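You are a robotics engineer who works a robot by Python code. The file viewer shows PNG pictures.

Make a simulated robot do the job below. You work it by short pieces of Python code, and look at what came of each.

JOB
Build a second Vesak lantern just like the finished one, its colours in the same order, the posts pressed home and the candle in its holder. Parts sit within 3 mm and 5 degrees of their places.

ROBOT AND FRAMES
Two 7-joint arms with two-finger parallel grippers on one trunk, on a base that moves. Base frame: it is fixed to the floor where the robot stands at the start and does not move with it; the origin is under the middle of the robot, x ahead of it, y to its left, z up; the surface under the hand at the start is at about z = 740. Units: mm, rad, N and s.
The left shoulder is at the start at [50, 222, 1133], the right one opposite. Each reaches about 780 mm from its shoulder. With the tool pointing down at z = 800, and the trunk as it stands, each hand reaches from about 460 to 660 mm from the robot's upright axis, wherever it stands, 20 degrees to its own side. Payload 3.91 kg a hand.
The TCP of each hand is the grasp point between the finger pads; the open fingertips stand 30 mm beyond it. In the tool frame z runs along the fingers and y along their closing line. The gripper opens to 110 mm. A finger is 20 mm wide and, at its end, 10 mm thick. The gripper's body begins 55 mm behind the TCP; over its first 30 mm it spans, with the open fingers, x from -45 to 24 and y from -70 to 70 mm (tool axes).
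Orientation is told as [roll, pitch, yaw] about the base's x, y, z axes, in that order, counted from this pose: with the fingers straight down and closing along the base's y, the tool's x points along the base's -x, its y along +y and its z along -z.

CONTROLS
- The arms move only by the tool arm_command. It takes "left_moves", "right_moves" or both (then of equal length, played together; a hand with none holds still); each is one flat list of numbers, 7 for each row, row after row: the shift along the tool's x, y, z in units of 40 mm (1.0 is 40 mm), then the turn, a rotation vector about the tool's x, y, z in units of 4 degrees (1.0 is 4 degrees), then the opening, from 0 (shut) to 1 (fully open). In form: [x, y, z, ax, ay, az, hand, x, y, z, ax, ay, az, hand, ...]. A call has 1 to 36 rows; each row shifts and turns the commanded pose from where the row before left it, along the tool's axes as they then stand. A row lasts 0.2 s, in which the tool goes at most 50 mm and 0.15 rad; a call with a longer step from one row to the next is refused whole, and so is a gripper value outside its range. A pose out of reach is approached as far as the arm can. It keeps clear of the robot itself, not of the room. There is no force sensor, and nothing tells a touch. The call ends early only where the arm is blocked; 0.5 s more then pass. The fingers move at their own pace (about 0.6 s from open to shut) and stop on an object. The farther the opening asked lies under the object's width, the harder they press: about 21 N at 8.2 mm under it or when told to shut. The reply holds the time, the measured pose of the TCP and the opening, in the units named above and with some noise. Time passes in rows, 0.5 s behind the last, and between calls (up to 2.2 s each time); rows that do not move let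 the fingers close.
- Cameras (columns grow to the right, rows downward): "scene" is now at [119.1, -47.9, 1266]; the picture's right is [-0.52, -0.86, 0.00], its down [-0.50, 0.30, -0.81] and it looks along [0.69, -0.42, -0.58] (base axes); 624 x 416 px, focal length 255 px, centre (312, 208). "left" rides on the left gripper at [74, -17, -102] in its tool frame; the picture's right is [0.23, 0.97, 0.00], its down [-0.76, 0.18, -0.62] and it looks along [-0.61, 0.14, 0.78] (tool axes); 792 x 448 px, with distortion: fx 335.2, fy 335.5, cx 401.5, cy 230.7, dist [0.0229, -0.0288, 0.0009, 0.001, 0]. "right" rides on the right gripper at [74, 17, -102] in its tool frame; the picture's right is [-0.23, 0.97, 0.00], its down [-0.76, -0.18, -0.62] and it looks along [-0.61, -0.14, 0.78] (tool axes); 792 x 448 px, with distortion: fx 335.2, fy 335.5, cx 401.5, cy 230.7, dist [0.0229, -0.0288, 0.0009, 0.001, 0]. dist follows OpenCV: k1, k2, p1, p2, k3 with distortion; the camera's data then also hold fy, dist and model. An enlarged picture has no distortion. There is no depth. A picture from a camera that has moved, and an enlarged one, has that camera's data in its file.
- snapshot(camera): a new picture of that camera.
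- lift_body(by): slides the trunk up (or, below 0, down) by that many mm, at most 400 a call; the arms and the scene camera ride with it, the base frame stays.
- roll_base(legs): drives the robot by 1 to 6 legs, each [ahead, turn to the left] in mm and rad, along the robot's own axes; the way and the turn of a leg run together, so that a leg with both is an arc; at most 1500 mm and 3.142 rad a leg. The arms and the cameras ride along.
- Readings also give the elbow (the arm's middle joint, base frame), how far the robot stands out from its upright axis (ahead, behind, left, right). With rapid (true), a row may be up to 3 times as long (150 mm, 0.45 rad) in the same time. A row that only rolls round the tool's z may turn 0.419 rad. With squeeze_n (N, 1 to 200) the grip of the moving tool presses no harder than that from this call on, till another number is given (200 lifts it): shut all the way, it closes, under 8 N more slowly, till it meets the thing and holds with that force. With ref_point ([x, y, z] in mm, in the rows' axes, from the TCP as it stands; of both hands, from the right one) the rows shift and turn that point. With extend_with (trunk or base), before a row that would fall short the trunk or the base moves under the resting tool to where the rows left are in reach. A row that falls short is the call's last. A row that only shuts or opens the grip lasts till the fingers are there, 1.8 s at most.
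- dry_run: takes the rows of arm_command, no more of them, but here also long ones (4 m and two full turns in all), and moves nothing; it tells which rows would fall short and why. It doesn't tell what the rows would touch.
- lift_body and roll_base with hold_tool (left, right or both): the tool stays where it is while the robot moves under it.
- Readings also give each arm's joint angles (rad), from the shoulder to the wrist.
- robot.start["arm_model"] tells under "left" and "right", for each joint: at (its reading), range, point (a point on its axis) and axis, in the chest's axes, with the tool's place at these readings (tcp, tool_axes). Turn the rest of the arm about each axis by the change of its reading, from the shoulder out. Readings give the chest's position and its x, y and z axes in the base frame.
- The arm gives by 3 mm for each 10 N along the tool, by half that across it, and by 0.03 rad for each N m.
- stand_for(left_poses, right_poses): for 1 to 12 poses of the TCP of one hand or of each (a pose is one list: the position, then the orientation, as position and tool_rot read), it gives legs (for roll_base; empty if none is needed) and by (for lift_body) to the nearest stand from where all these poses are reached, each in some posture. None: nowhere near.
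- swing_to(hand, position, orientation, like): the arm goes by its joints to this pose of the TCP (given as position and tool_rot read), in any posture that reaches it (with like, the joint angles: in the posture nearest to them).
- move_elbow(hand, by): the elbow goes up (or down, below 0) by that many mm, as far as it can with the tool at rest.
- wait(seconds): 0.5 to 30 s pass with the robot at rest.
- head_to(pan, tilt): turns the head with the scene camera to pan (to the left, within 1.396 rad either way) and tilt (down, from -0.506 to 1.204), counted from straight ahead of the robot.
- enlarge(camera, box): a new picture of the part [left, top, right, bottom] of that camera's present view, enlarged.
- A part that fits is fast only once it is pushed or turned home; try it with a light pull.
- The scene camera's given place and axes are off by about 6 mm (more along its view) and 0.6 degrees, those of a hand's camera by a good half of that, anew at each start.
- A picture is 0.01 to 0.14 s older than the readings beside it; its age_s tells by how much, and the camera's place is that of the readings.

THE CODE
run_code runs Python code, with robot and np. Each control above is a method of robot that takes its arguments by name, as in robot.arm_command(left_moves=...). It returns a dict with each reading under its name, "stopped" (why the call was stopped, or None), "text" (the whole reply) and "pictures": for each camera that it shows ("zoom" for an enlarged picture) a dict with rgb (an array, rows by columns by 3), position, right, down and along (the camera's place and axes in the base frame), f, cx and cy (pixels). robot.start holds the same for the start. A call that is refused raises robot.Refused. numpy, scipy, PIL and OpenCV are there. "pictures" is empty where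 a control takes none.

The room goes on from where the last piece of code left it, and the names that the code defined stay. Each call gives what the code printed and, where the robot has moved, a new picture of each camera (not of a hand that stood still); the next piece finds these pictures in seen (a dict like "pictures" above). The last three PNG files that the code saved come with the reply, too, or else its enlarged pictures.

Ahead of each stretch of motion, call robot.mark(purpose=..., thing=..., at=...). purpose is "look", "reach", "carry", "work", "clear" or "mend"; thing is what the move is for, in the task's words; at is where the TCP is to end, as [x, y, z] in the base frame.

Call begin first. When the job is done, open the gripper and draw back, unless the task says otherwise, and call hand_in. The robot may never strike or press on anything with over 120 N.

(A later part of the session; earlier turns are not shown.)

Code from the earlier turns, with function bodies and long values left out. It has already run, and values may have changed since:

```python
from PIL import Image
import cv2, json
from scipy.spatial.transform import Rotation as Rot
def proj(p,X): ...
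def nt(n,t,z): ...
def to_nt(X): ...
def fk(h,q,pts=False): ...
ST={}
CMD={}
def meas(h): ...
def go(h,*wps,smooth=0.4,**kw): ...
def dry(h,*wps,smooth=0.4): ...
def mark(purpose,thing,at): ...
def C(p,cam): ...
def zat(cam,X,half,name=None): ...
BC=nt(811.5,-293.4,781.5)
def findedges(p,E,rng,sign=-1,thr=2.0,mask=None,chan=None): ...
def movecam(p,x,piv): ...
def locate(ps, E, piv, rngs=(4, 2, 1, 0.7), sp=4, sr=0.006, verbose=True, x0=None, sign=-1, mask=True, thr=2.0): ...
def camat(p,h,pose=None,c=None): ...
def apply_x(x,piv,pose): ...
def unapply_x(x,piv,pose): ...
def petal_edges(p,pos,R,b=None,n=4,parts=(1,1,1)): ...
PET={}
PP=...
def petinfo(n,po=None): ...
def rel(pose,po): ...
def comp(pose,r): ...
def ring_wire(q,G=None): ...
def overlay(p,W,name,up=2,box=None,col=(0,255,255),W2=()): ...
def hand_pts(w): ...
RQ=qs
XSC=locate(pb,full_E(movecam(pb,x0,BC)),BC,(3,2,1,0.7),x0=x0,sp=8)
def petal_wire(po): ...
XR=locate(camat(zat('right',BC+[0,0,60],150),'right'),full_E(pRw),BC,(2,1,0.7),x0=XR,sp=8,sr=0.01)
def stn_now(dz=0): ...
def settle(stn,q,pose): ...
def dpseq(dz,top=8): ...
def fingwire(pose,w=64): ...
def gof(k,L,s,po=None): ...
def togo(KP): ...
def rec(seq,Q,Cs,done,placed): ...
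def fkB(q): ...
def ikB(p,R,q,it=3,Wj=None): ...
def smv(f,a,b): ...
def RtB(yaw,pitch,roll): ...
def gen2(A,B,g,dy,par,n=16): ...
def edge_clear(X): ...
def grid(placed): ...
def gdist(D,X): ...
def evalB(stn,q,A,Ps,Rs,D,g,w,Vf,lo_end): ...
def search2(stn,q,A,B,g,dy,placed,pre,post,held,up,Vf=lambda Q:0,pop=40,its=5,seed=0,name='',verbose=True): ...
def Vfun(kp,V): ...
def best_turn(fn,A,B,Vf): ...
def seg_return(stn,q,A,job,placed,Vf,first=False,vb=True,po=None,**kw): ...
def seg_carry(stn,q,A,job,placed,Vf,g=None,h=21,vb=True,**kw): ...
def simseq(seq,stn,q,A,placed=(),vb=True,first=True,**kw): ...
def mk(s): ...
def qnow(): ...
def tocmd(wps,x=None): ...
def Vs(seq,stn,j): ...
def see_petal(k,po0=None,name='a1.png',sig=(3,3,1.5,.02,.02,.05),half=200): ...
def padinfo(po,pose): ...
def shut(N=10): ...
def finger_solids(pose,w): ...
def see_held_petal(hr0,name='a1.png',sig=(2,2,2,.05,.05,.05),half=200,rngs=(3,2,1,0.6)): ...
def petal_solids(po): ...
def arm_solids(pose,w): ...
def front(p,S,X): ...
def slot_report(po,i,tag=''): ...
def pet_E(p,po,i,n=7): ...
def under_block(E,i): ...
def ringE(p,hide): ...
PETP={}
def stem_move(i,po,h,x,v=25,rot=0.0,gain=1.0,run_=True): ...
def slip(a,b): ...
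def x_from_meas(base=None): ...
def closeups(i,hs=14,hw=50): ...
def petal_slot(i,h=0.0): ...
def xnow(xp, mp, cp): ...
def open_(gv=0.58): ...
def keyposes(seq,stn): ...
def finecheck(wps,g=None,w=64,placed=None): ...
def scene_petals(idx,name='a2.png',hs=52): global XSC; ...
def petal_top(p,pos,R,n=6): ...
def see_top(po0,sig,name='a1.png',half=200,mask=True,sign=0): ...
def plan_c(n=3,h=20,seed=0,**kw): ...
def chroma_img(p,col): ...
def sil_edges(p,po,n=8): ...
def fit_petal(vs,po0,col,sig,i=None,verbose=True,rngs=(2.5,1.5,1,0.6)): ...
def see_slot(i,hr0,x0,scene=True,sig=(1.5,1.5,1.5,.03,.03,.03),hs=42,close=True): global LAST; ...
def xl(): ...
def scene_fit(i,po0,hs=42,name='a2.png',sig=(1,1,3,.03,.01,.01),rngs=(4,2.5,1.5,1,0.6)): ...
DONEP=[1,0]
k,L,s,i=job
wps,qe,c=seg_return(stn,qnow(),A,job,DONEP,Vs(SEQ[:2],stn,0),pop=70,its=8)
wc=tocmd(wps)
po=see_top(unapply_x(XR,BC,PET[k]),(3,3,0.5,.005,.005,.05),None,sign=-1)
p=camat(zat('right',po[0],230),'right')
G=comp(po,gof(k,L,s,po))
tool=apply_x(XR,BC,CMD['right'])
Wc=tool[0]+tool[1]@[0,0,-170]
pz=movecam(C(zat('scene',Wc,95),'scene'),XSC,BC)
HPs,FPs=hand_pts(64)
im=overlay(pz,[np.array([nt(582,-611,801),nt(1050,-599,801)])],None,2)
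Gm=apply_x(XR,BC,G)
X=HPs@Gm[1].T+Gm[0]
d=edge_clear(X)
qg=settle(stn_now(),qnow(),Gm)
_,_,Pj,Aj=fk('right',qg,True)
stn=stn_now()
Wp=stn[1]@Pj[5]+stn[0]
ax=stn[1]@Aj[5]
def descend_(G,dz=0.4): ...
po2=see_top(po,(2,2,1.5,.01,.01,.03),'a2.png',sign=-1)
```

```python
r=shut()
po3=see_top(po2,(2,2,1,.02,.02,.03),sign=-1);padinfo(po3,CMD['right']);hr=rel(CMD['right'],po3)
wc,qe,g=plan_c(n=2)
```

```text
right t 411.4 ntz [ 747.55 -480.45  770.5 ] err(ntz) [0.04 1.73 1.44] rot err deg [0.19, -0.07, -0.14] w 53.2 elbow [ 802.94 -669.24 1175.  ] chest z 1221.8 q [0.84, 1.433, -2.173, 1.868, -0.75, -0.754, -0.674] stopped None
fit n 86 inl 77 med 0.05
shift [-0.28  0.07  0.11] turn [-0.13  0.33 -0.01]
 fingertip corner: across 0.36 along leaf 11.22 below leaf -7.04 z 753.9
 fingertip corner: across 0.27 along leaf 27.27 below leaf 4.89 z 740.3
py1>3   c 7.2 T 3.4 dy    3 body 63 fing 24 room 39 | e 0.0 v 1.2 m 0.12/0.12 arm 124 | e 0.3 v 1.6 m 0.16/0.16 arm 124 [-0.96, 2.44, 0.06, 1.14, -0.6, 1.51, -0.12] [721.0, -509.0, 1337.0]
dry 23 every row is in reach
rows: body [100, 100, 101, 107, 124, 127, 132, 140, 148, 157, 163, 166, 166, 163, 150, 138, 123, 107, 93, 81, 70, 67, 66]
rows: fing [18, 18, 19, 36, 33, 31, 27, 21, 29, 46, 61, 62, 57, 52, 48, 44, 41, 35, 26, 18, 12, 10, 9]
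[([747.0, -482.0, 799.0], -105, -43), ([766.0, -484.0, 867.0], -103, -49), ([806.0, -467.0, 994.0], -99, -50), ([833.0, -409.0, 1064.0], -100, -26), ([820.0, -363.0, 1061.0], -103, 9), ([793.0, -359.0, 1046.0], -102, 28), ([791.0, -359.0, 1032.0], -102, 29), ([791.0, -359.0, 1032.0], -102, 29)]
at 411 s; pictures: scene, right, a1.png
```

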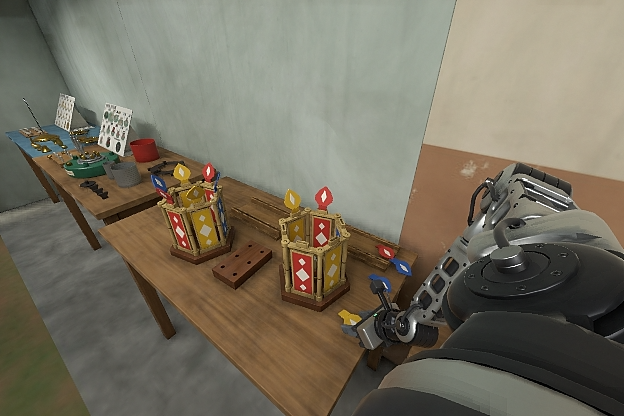

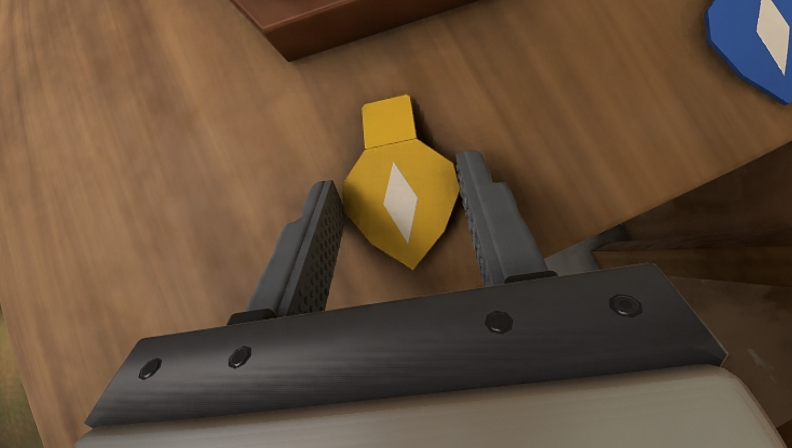

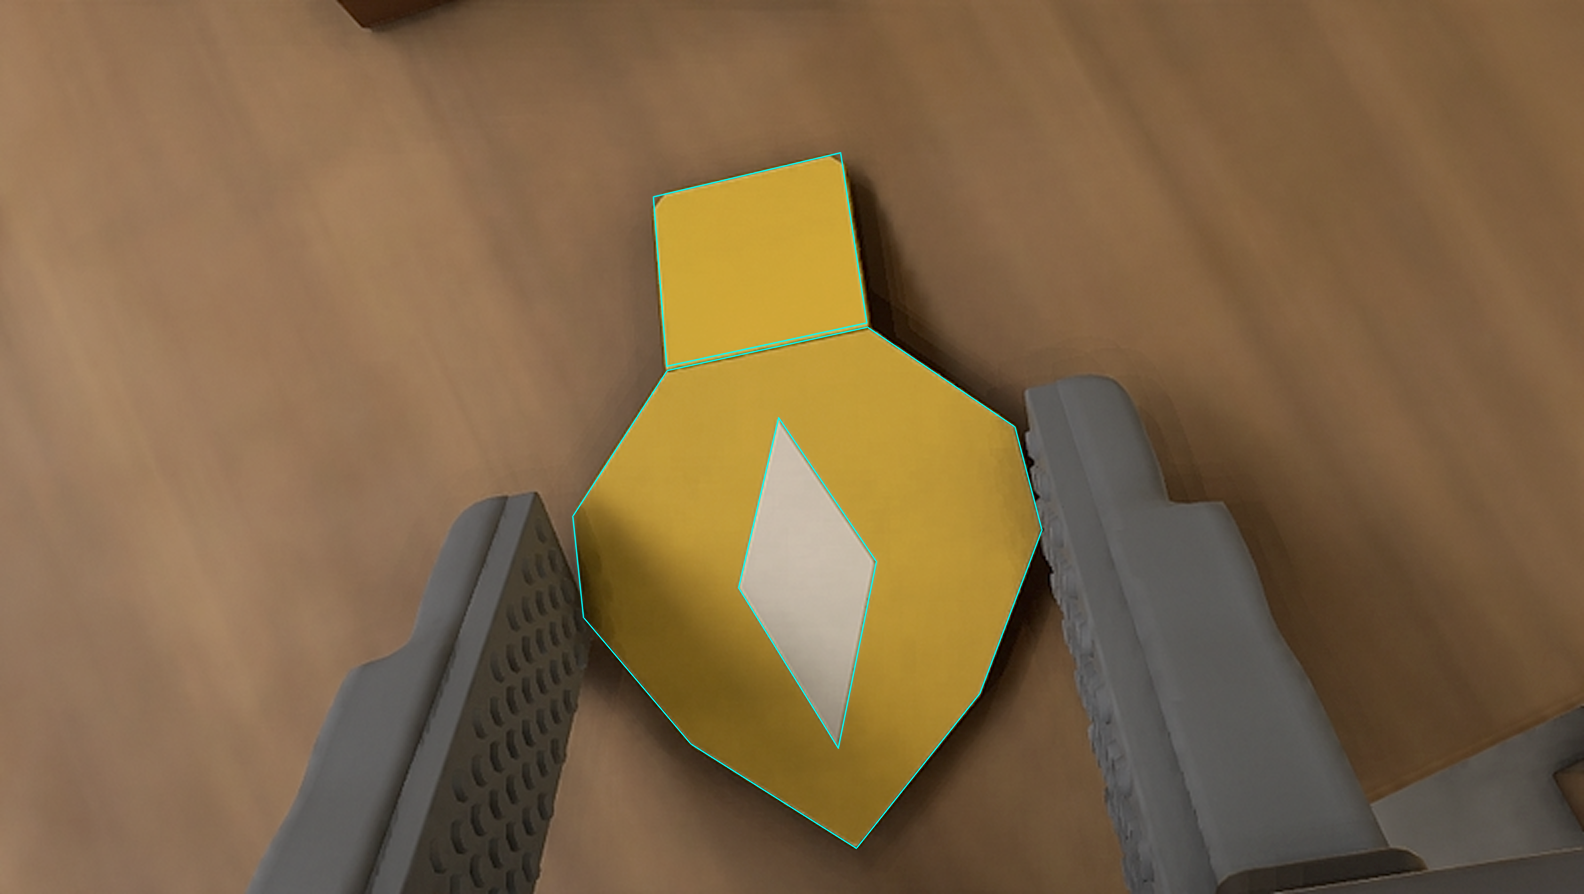

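```python
for w in wc[1:-2]: w['v']=150;w['w']=0.55
rd=dry('right',*wc);assert 'every row is in reach' in rd['text']
mark('carry','yellow petal',unapply_x(XR,BC,comp(petal_slot(i,0),g))[0])
r=go('right',*wc);print('predicted',qe.round(2))
x,hr2,po=see_slot(i,hr,x_from_meas());slip(hr,hr2)
```

```text
dry 27 every row is in reach
right t 417.2 ntz [ 791.69 -357.76 1033.9 ] err(ntz) [0.74 0.96 1.87] rot err deg [0.19, 0.1, -0.06] w 53.2 elbow [ 724.7  -510.33 1335.7 ] chest z 1221.6 q [-0.948, 2.393, 0.134, 1.154, -0.668, 1.534, -0.075] stopped None
predicted [-0.96  2.44  0.06  1.14 -0.6   1.51 -0.12]
locate n 190 inl 179 med 0.105 shift [-0.05, -0.06, -0.08] rot [0.07, -0.02, -0.02]
fit n 132 inl 114 med 0.094
hand  stem end: along slot 0.39 outward 0.20 h 20.73 | lean out -0.0 sideways 0.3 twist 1.1
locate n 271 inl 257 med 0.094 shift [-0.23, -0.12, 0.22] rot [-0.07, -0.01, -0.02]
fit n 219 inl 187 med 0.13
both  stem end: along slot 0.48 outward 0.06 h 20.62 | lean out 0.8 sideways 0.1 twist 0.1
offset of this pose [ 4.62 -5.97  0.57]
slip in grip (tool) [-0.17  0.02  0.24] [-0.24  0.5  -0.06]
at 417 s; pictures: scene, right, a2.png, a1.png
```

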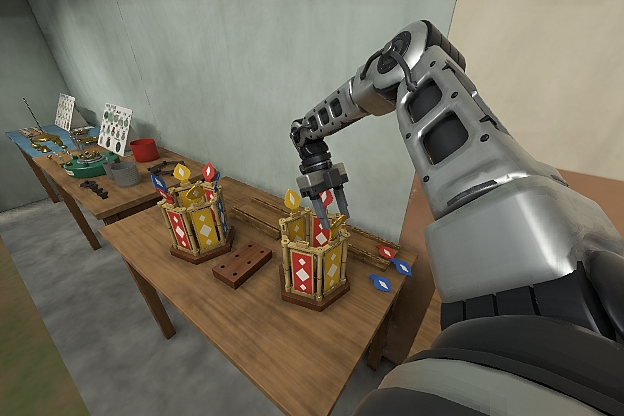

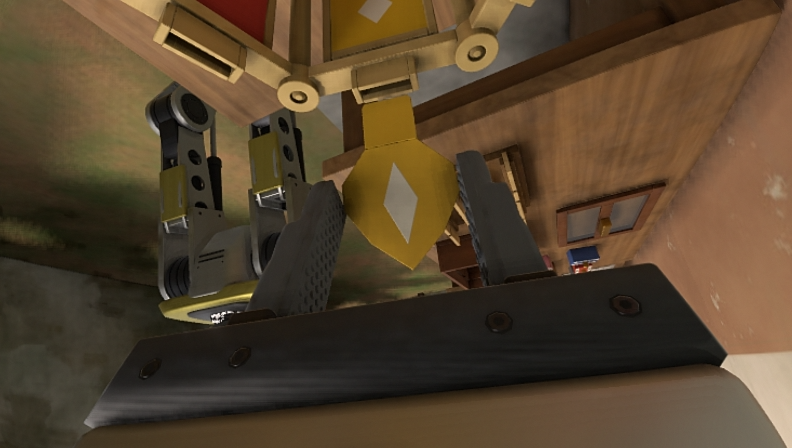

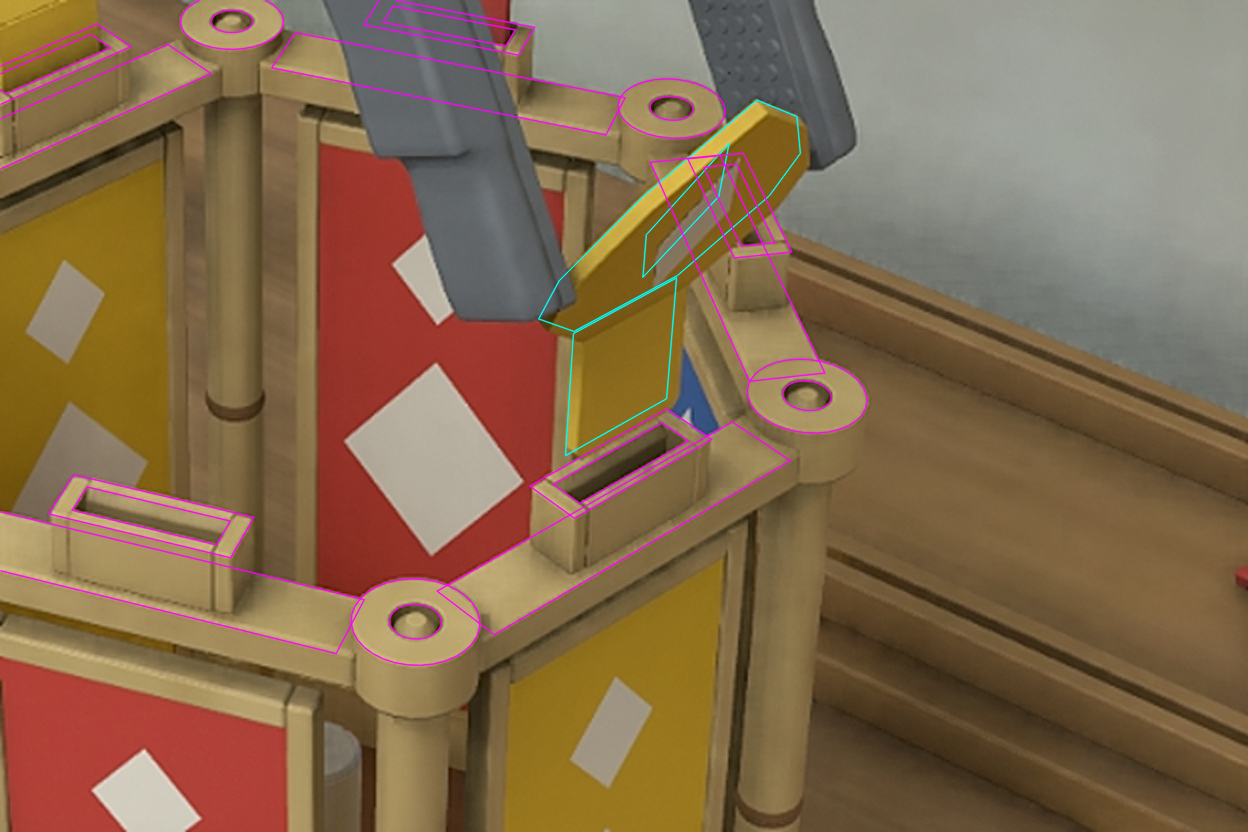

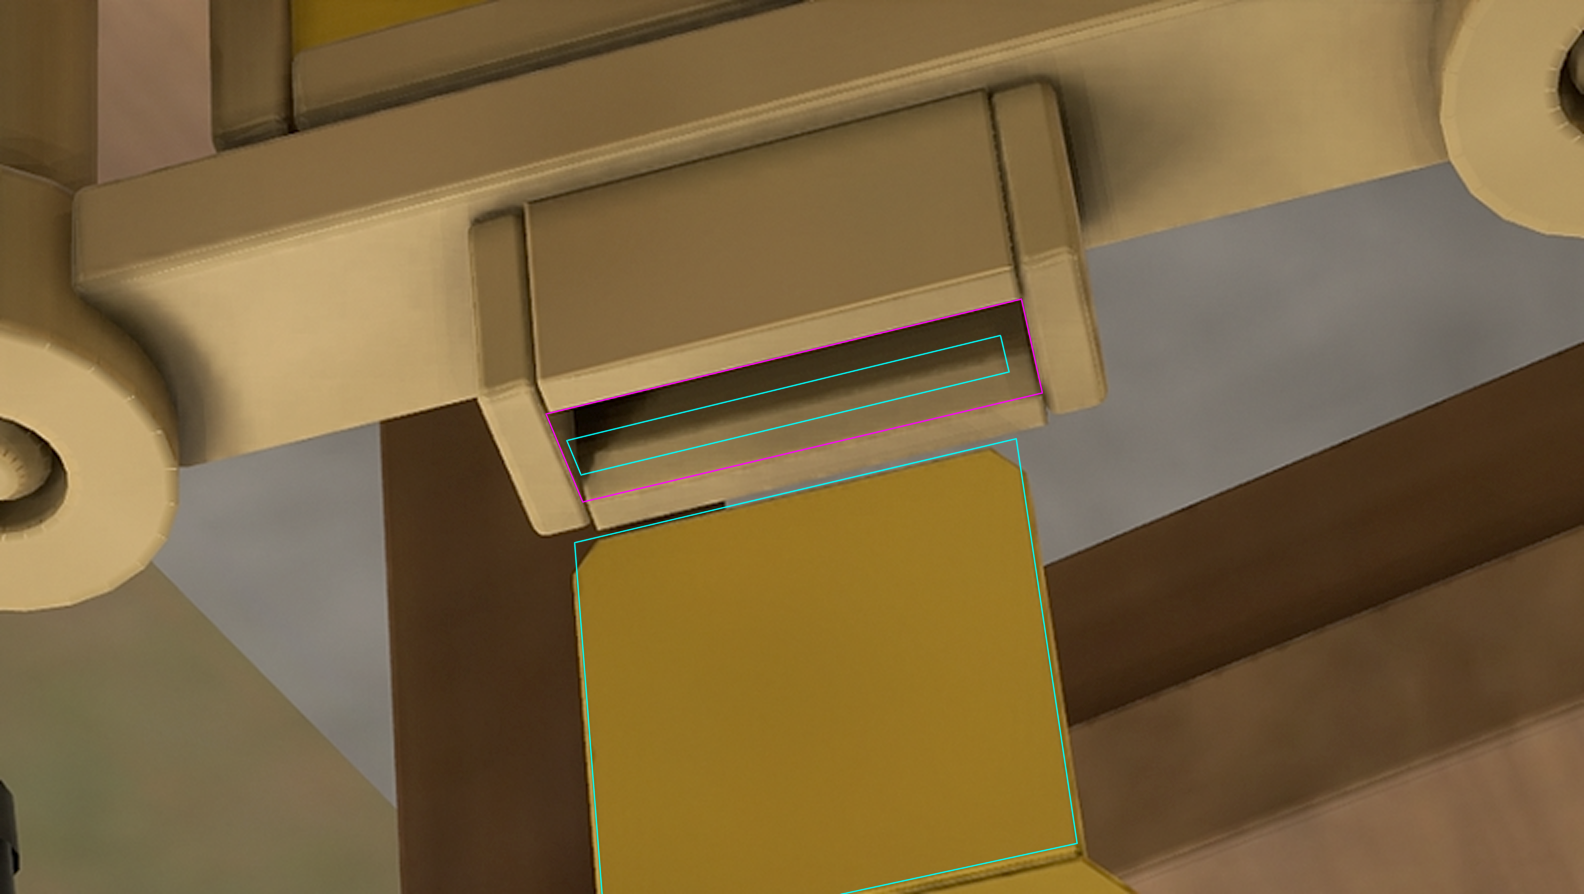

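```python
PP['sw']=12.0
w1=stem_move(i,po,18,x,v=12,run_=False,gain=0.8);w2=stem_move(i,po,15.6,x,v=10,run_=False,gain=0.8)
r=go('right',w1,w2,dict(T=0.2))
x,hr3,po=see_slot(i,hr2,x);slip(hr2,hr3)
```

```text
right t 418.5 ntz [ 790.44 -359.79 1028.4 ] err(ntz) [-0.9  -1.    1.38] rot err deg [0.19, 0.1, -0.06] w 53.2 elbow [ 725.52 -511.38 1330.6 ] chest z 1221.6 q [-0.96, 2.393, 0.136, 1.152, -0.667, 1.524, -0.075] stopped None
locate n 185 inl 174 med 0.105 shift [-0.0, -0.01, -0.01] rot [0.03, 0.0, -0.01]
fit n 133 inl 112 med 0.088
hand  stem end: along slot 0.70 outward -0.11 h 15.73 | lean out 0.7 sideways 0.1 twist 1.1
locate n 261 inl 244 med 0.097 shift [-0.2, -0.07, 0.19] rot [-0.06, -0.01, -0.02]
fit n 220 inl 181 med 0.104
both  stem end: along slot 0.85 outward 0.32 h 15.37 | lean out 0.7 sideways -0.2 twist 0.3
offset of this pose [ 4.1  -6.12  0.48]
slip in grip (tool) [ 0.08 -0.14  0.11] [ 0.09 -0.24 -0.4 ]
at 419 s; pictures: scene, right, a2.png, a1.png
```

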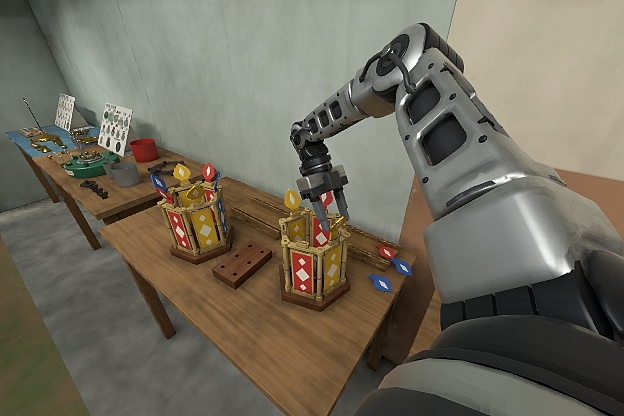

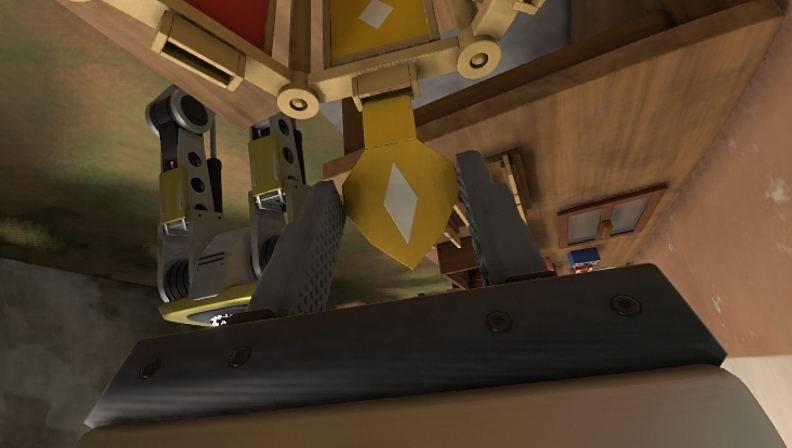

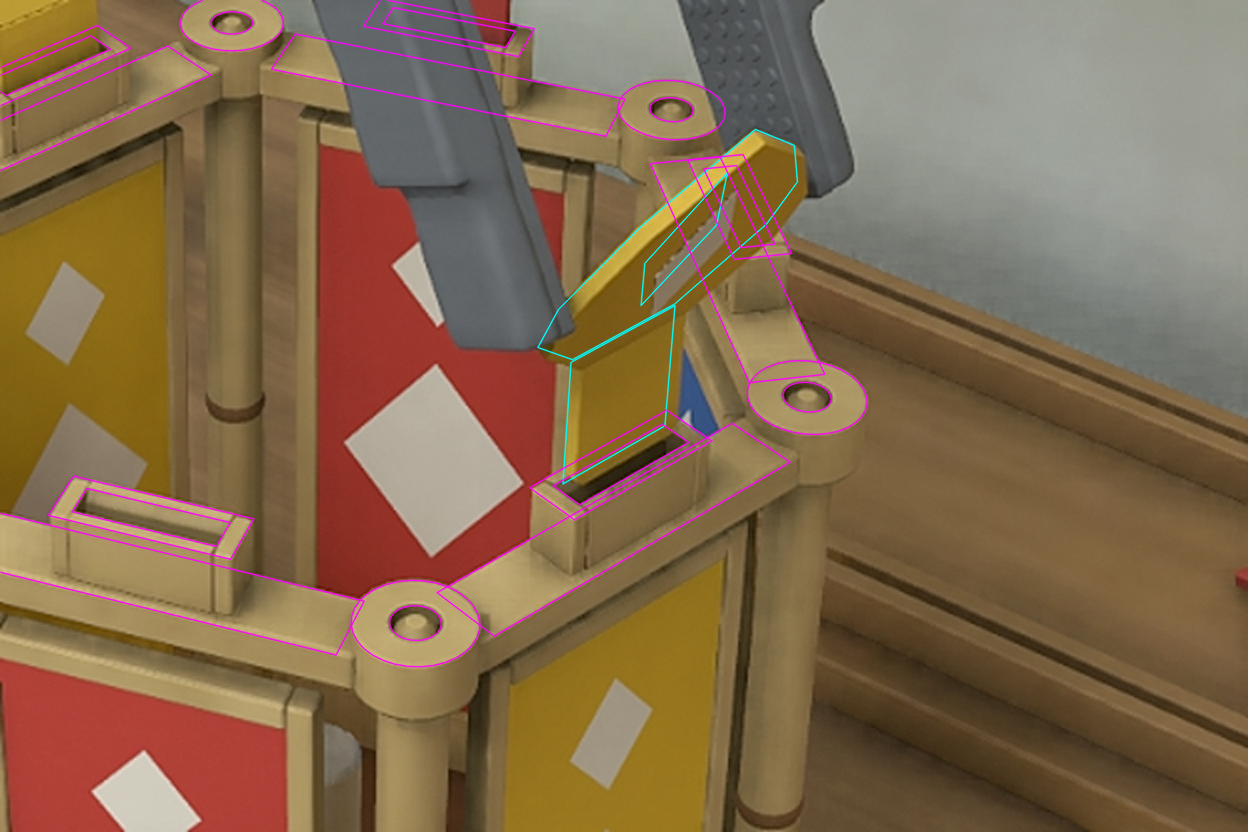

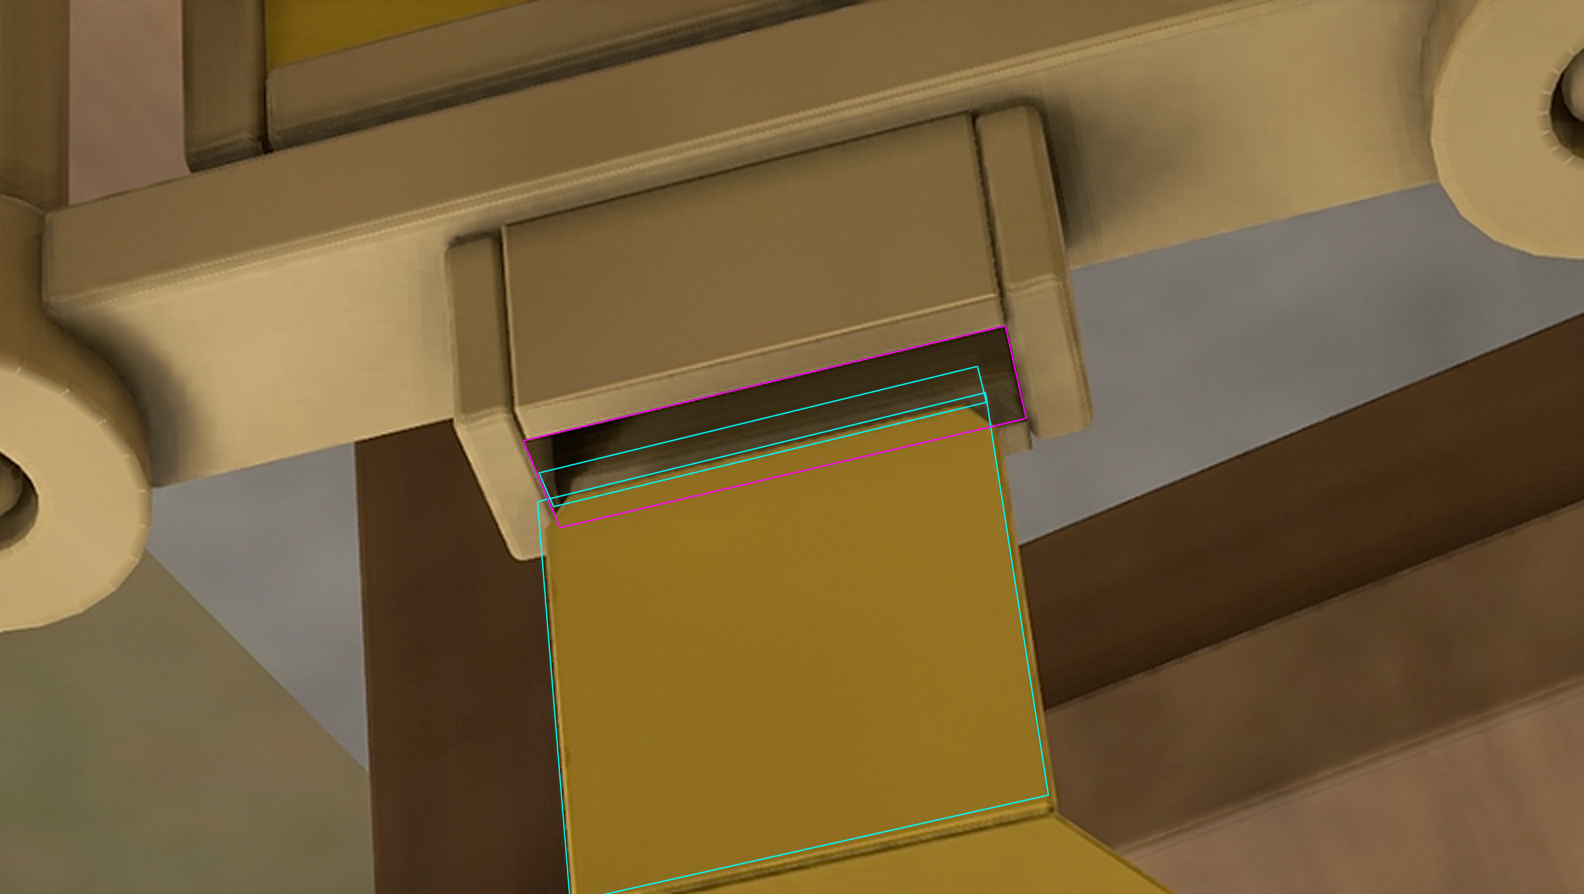

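```python
def stem_lat(i,po,x,half=70):
    piv=petal_slot(i,0)[0]-[0,0,10];pcm=movecam(camat(zat('right',unapply_x(x,BC,(piv,np.eye(3)))[0],half),'right'),x,BC)
    E=petal_edges(pcm,*po,n=24,parts=(0,0,1));keep=~under_block(E,i);q=chroma_img(pcm,'yrb'[i%3]);out=[]
    sc=pcm['f']/((piv-pcm['position'])@pcm['along'])
    for pp,sg in((q,-1),(pcm,0)):
        e,n_,ok=findedges(pp,E,1.0*sc,sg,2.0);d=((e-proj(pcm,E[0]))*n_).sum(1);du=((proj(pcm,E[0]+E[1])-proj(pcm,E[0]))*n_).sum(1);d=d/du
        m=ok&keep;idx=np.arange(72);out.append([np.median(d[m&(idx//24==j)]) if (m&(idx//24==j)).sum()>3 else np.nan for j in(0,2)])
    e0=rel(petal_slot(i,0),po);lat=(e0[0]+e0[1]@[0,0,-PP['Ls']])[0];o=np.array(out)
    print('edge offsets (colour, any)',o.round(2).tolist(),'-> along slot',(lat+(o[:,1]-o[:,0])/2).round(2));return lat+np.nanmean((o[:,1]-o[:,0])/2)
print(stem_lat(i,po,x))
S=petal_slot(i,0);ex_,ey_=S[1][:,0],S[1][:,1];P0=CMD['right'][0].copy()
r=go('right',dict(p=P0-0.9*ex_+[0,0,-0.4],v=8),dict(T=0.2))
x,hr3,po=see_slot(i,hr2,x);lat=stem_lat(i,po,x)
```

```text
edge offsets (colour, any) [[0.06, 0.02], [0.25, -0.15]] -> along slot [0.83 0.65]
0.7416454386587195
right t 419.4 ntz [ 791.25 -359.41 1028.4 ] err(ntz) [-0.96 -0.43  1.78] rot err deg [0.19, 0.1, -0.06] w 53.2 elbow [ 725.52 -511.38 1330.6 ] chest z 1221.6 q [-0.962, 2.391, 0.136, 1.148, -0.668, 1.525, -0.079] stopped None
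locate n 187 inl 177 med 0.101 shift [0.02, -0.0, 0.0] rot [0.02, 0.01, -0.02]
fit n 128 inl 115 med 0.088
hand  stem end: along slot -0.97 outward 0.07 h 15.38 | lean out 0.7 sideways 0.3 twist 1.4
locate n 264 inl 249 med 0.091 shift [-0.16, -0.09, 0.19] rot [-0.07, -0.01, -0.02]
fit n 216 inl 183 med 0.099
both  stem end: along slot -0.76 outward 0.30 h 15.22 | lean out 0.5 sideways -0.2 twist 0.4
offset of this pose [ 4.83 -6.29  0.71]
edge offsets (colour, any) [[0.05, 0.0], [0.24, -0.15]] -> along slot [-0.79 -0.96]
at 419 s; pictures: scene, a2.png, a1.png
```

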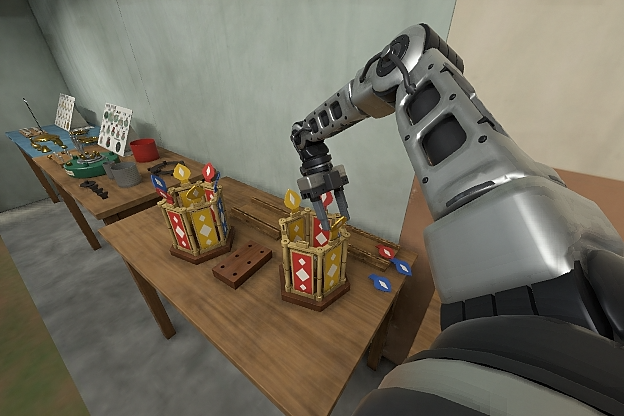

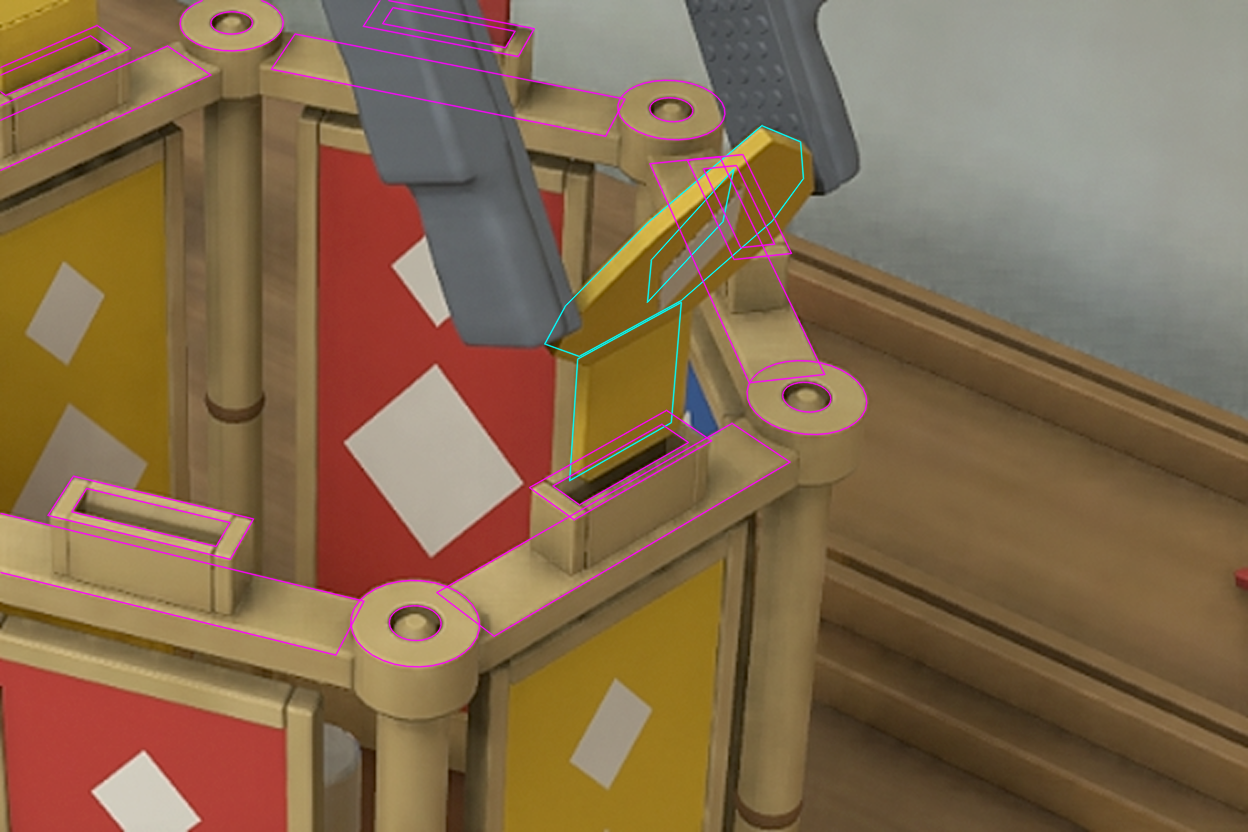

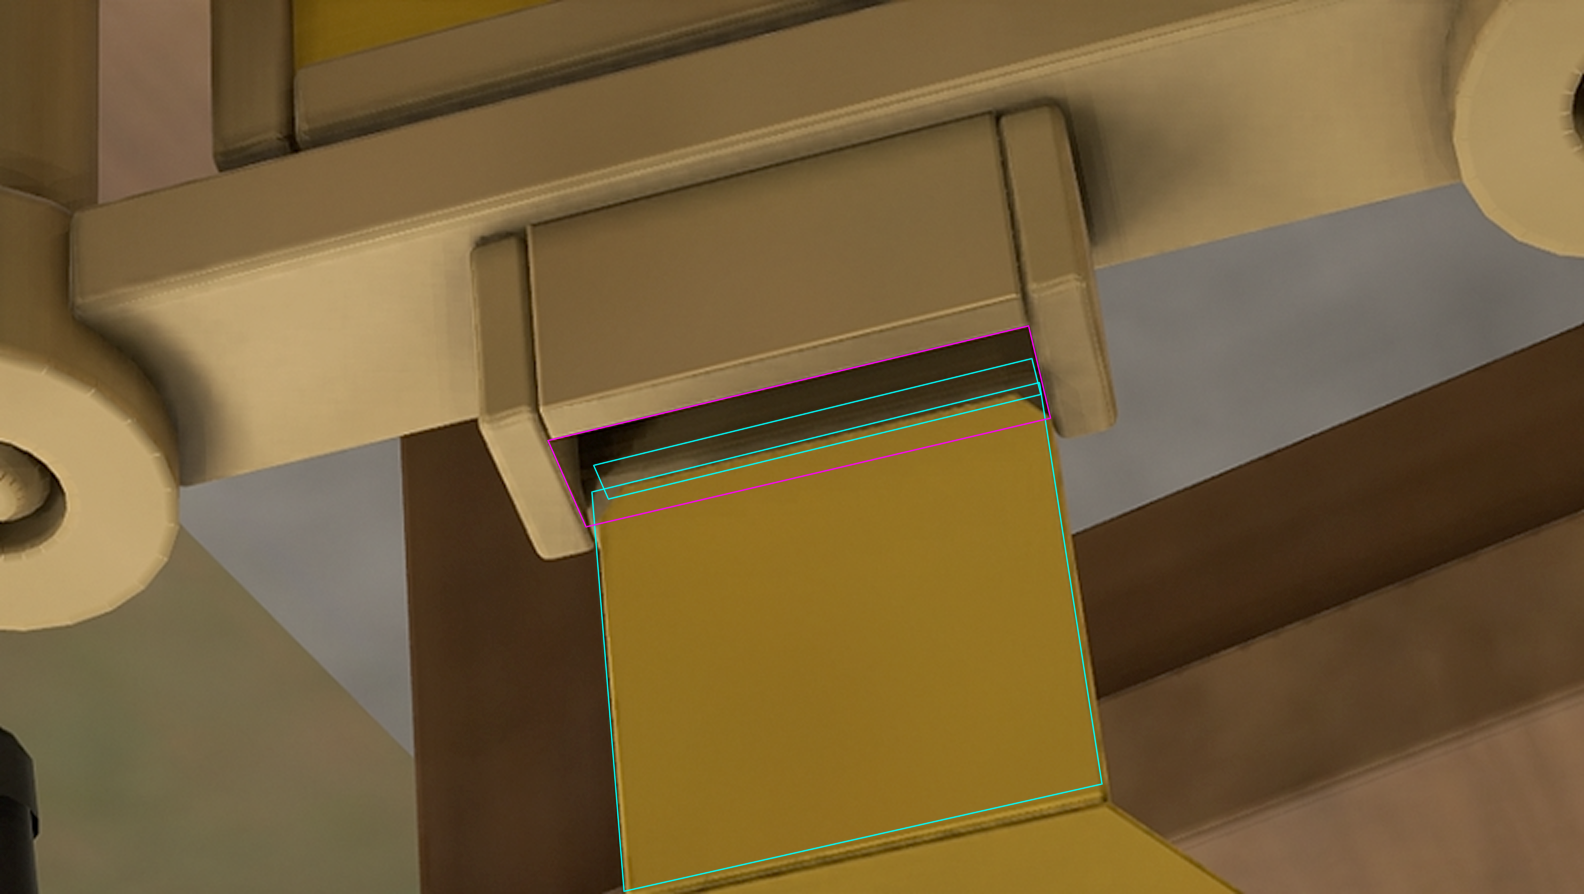

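```python
P0=CMD['right'][0].copy()
r=go('right',dict(p=P0+0.6*ex_,v=8),smooth=0.2)
x,hr3,po=see_slot(i,hr2,x,scene=False);lat=stem_lat(i,po,x)
```

```text
right t 419.9 ntz [ 792.93 -360.39 1027.6 ] err(ntz) [ 1.3  -1.53  0.98] rot err deg [0.19, 0.1, -0.06] w 53.2 elbow [ 724.18 -505.71 1328.  ] chest z 1221.6 q [-0.963, 2.391, 0.136, 1.147, -0.668, 1.524, -0.079] stopped None
locate n 187 inl 178 med 0.098 shift [0.02, -0.01, -0.0] rot [0.01, 0.02, -0.01]
fit n 129 inl 113 med 0.122
hand  stem end: along slot -1.07 outward 0.01 h 14.94 | lean out 0.8 sideways 0.4 twist 1.7
offset of this pose [ 5.47 -6.46  0.21]
edge offsets (colour, any) [[-0.05, 0.13], [0.1, -0.02]] -> along slot [-0.98 -1.13]
at 420 s; pictures: scene, a1.png
```

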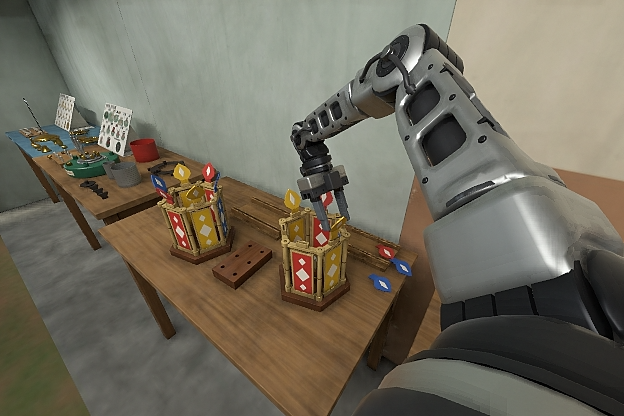

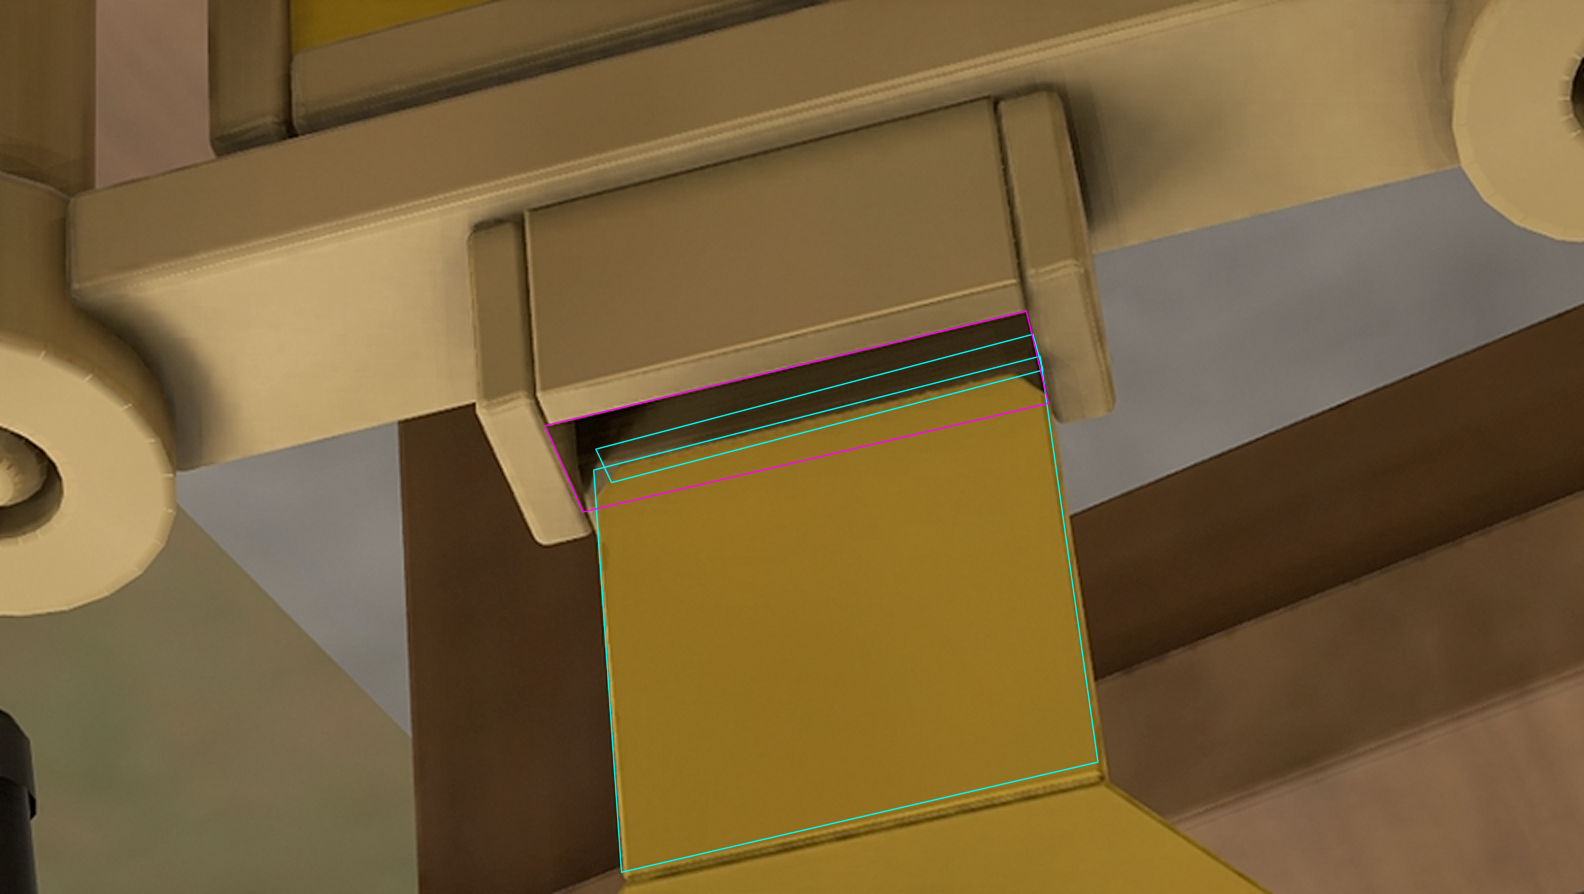

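```python
P0=CMD['right'][0].copy()
r=go('right',dict(p=P0+0.55*ex_,v=8),smooth=0.1)
x,hr3,po=see_slot(i,hr2,x,scene=False);lat=stem_lat(i,po,x)
```

```text
right t 420.3 ntz [ 791.34 -359.59 1027.8 ] err(ntz) [ 0.25 -0.85  1.18] rot err deg [0.31, 0.08, -0.06] w 53.2 elbow [ 726.56 -509.12 1333.2 ] chest z 1221.6 q [-0.965, 2.393, 0.138, 1.145, -0.667, 1.524, -0.079] stopped None
locate n 186 inl 177 med 0.111 shift [0.0, -0.0, -0.0] rot [-0.01, 0.0, 0.0]
fit n 118 inl 97 med 0.088
hand  stem end: along slot -0.79 outward -1.92 h 14.82 | lean out 2.6 sideways 0.4 twist 1.4
offset of this pose [ 5.73 -6.12 -0.32]
edge offsets (colour, any) [[-0.02, -0.09], [0.11, -0.27]] -> along slot [-0.83 -0.98]
at 420 s; pictures: scene, a1.png
```

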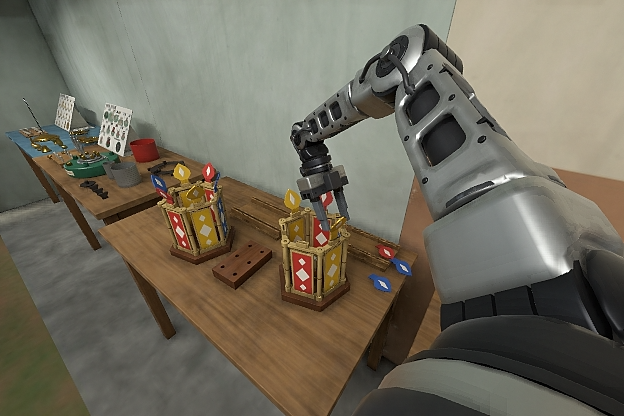

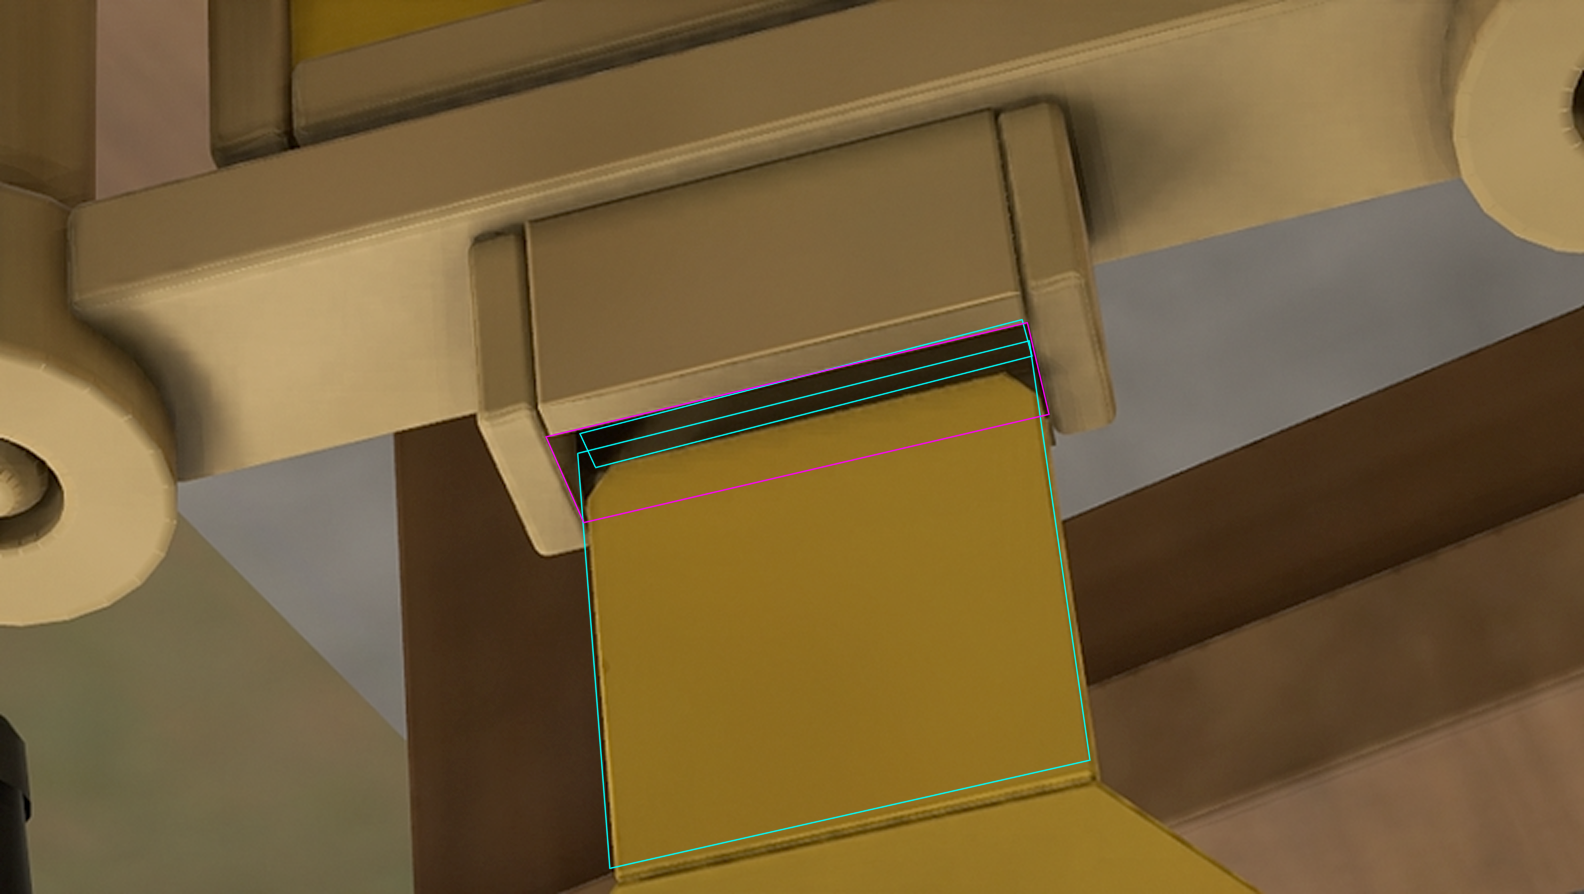

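```python
def see_fixed(i,hr0,x0,scene=True):
    w=ST['right_width'];po_c=comp(CMD['right'],hr0);piv=petal_slot(i,0)[0]-[0,0,12]
    ph=camat(zat('right',unapply_x(x0,BC,(piv+[0,0,18],np.eye(3)))[0],270),'right');pc=camat(zat('right',unapply_x(x0,BC,(piv+[0,0,2],np.eye(3)))[0],75),'right')
    others=[s_ for j in DONEP if j!=i for s_ in petal_solids(PETP[j])];x=x0
    for it in range(2):
        pm=movecam(ph,x,BC);E=ringE(pm,finger_solids(apply_x(x,BC,CMD['right']),w)+petal_solids(apply_x(x,BC,po_c))+front(pm,others,piv))
        dx=locate(pm,E,piv,(3,2,1,0.6) if it==0 else (1,0.6),sp=1.5,sr=0.004,mask=False,thr=2.5,verbose=it==1)
        T=apply_x(dx,piv,apply_x(x,BC,(BC,np.eye(3))));x=np.r_[T[0]-BC,Rot.from_matrix(T[1]).as_rotvec()]
    po=apply_x(x,BC,po_c);slot_report(po,i,'fixed');lat=stem_lat(i,po,x)
    overlay(movecam(pc,x,BC),petal_wire(po),'a1.png',2,W2=ring_wire(RQ)[2::5])
    if scene:
        pq=movecam(C(zat('scene',unapply_x(XSC,BC,(piv+[0,0,18],np.eye(3)))[0],36),'scene'),XSC,BC);overlay(pq,petal_wire(po),'a2.png',2,W2=ring_wire(RQ)[2::5])
    global LAST;LAST=(x,meas('right'),CMD['right'])
    return x,po,lat
x,po,lat=see_fixed(i,hr2,x,False)
P0=CMD['right'][0].copy()
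r=go('right',dict(p=P0+0.2*ex_+[0,0,-0.6],v=5),dict(p=P0+0.2*ex_+[0,0,-3],v=10))
x,po,lat=see_fixed(i,hr2,x)
```

```text
locate n 186 inl 176 med 0.104 shift [0.0, 0.0, 0.0] rot [-0.0, 0.0, -0.0]
fixed stem end: along slot -0.66 outward -0.13 h 14.32 | lean out 0.9 sideways 0.0 twist -0.0
edge offsets (colour, any) [[-0.11, 0.2], [0.05, 0.03]] -> along slot [-0.5  -0.68]
right t 421.4 ntz [ 791.11 -359.58 1025.2 ] err(ntz) [ 0.22 -0.88  1.58] rot err deg [0.31, 0.08, -0.06] w 53.2 elbow [ 726.56 -509.12 1333.2 ] chest z 1221.6 q [-0.969, 2.391, 0.14, 1.15, -0.667, 1.518, -0.077] stopped None
locate n 180 inl 167 med 0.11 shift [0.01, 0.01, 0.03] rot [0.01, -0.01, -0.0]
fixed stem end: along slot 0.38 outward -0.11 h 12.46 | lean out 0.9 sideways -0.0 twist 0.0
edge offsets (colour, any) [[-0.12, 0.2], [0.05, 0.03]] -> along slot [0.54 0.37]
at 421 s; pictures: scene, a1.png, a2.png
```

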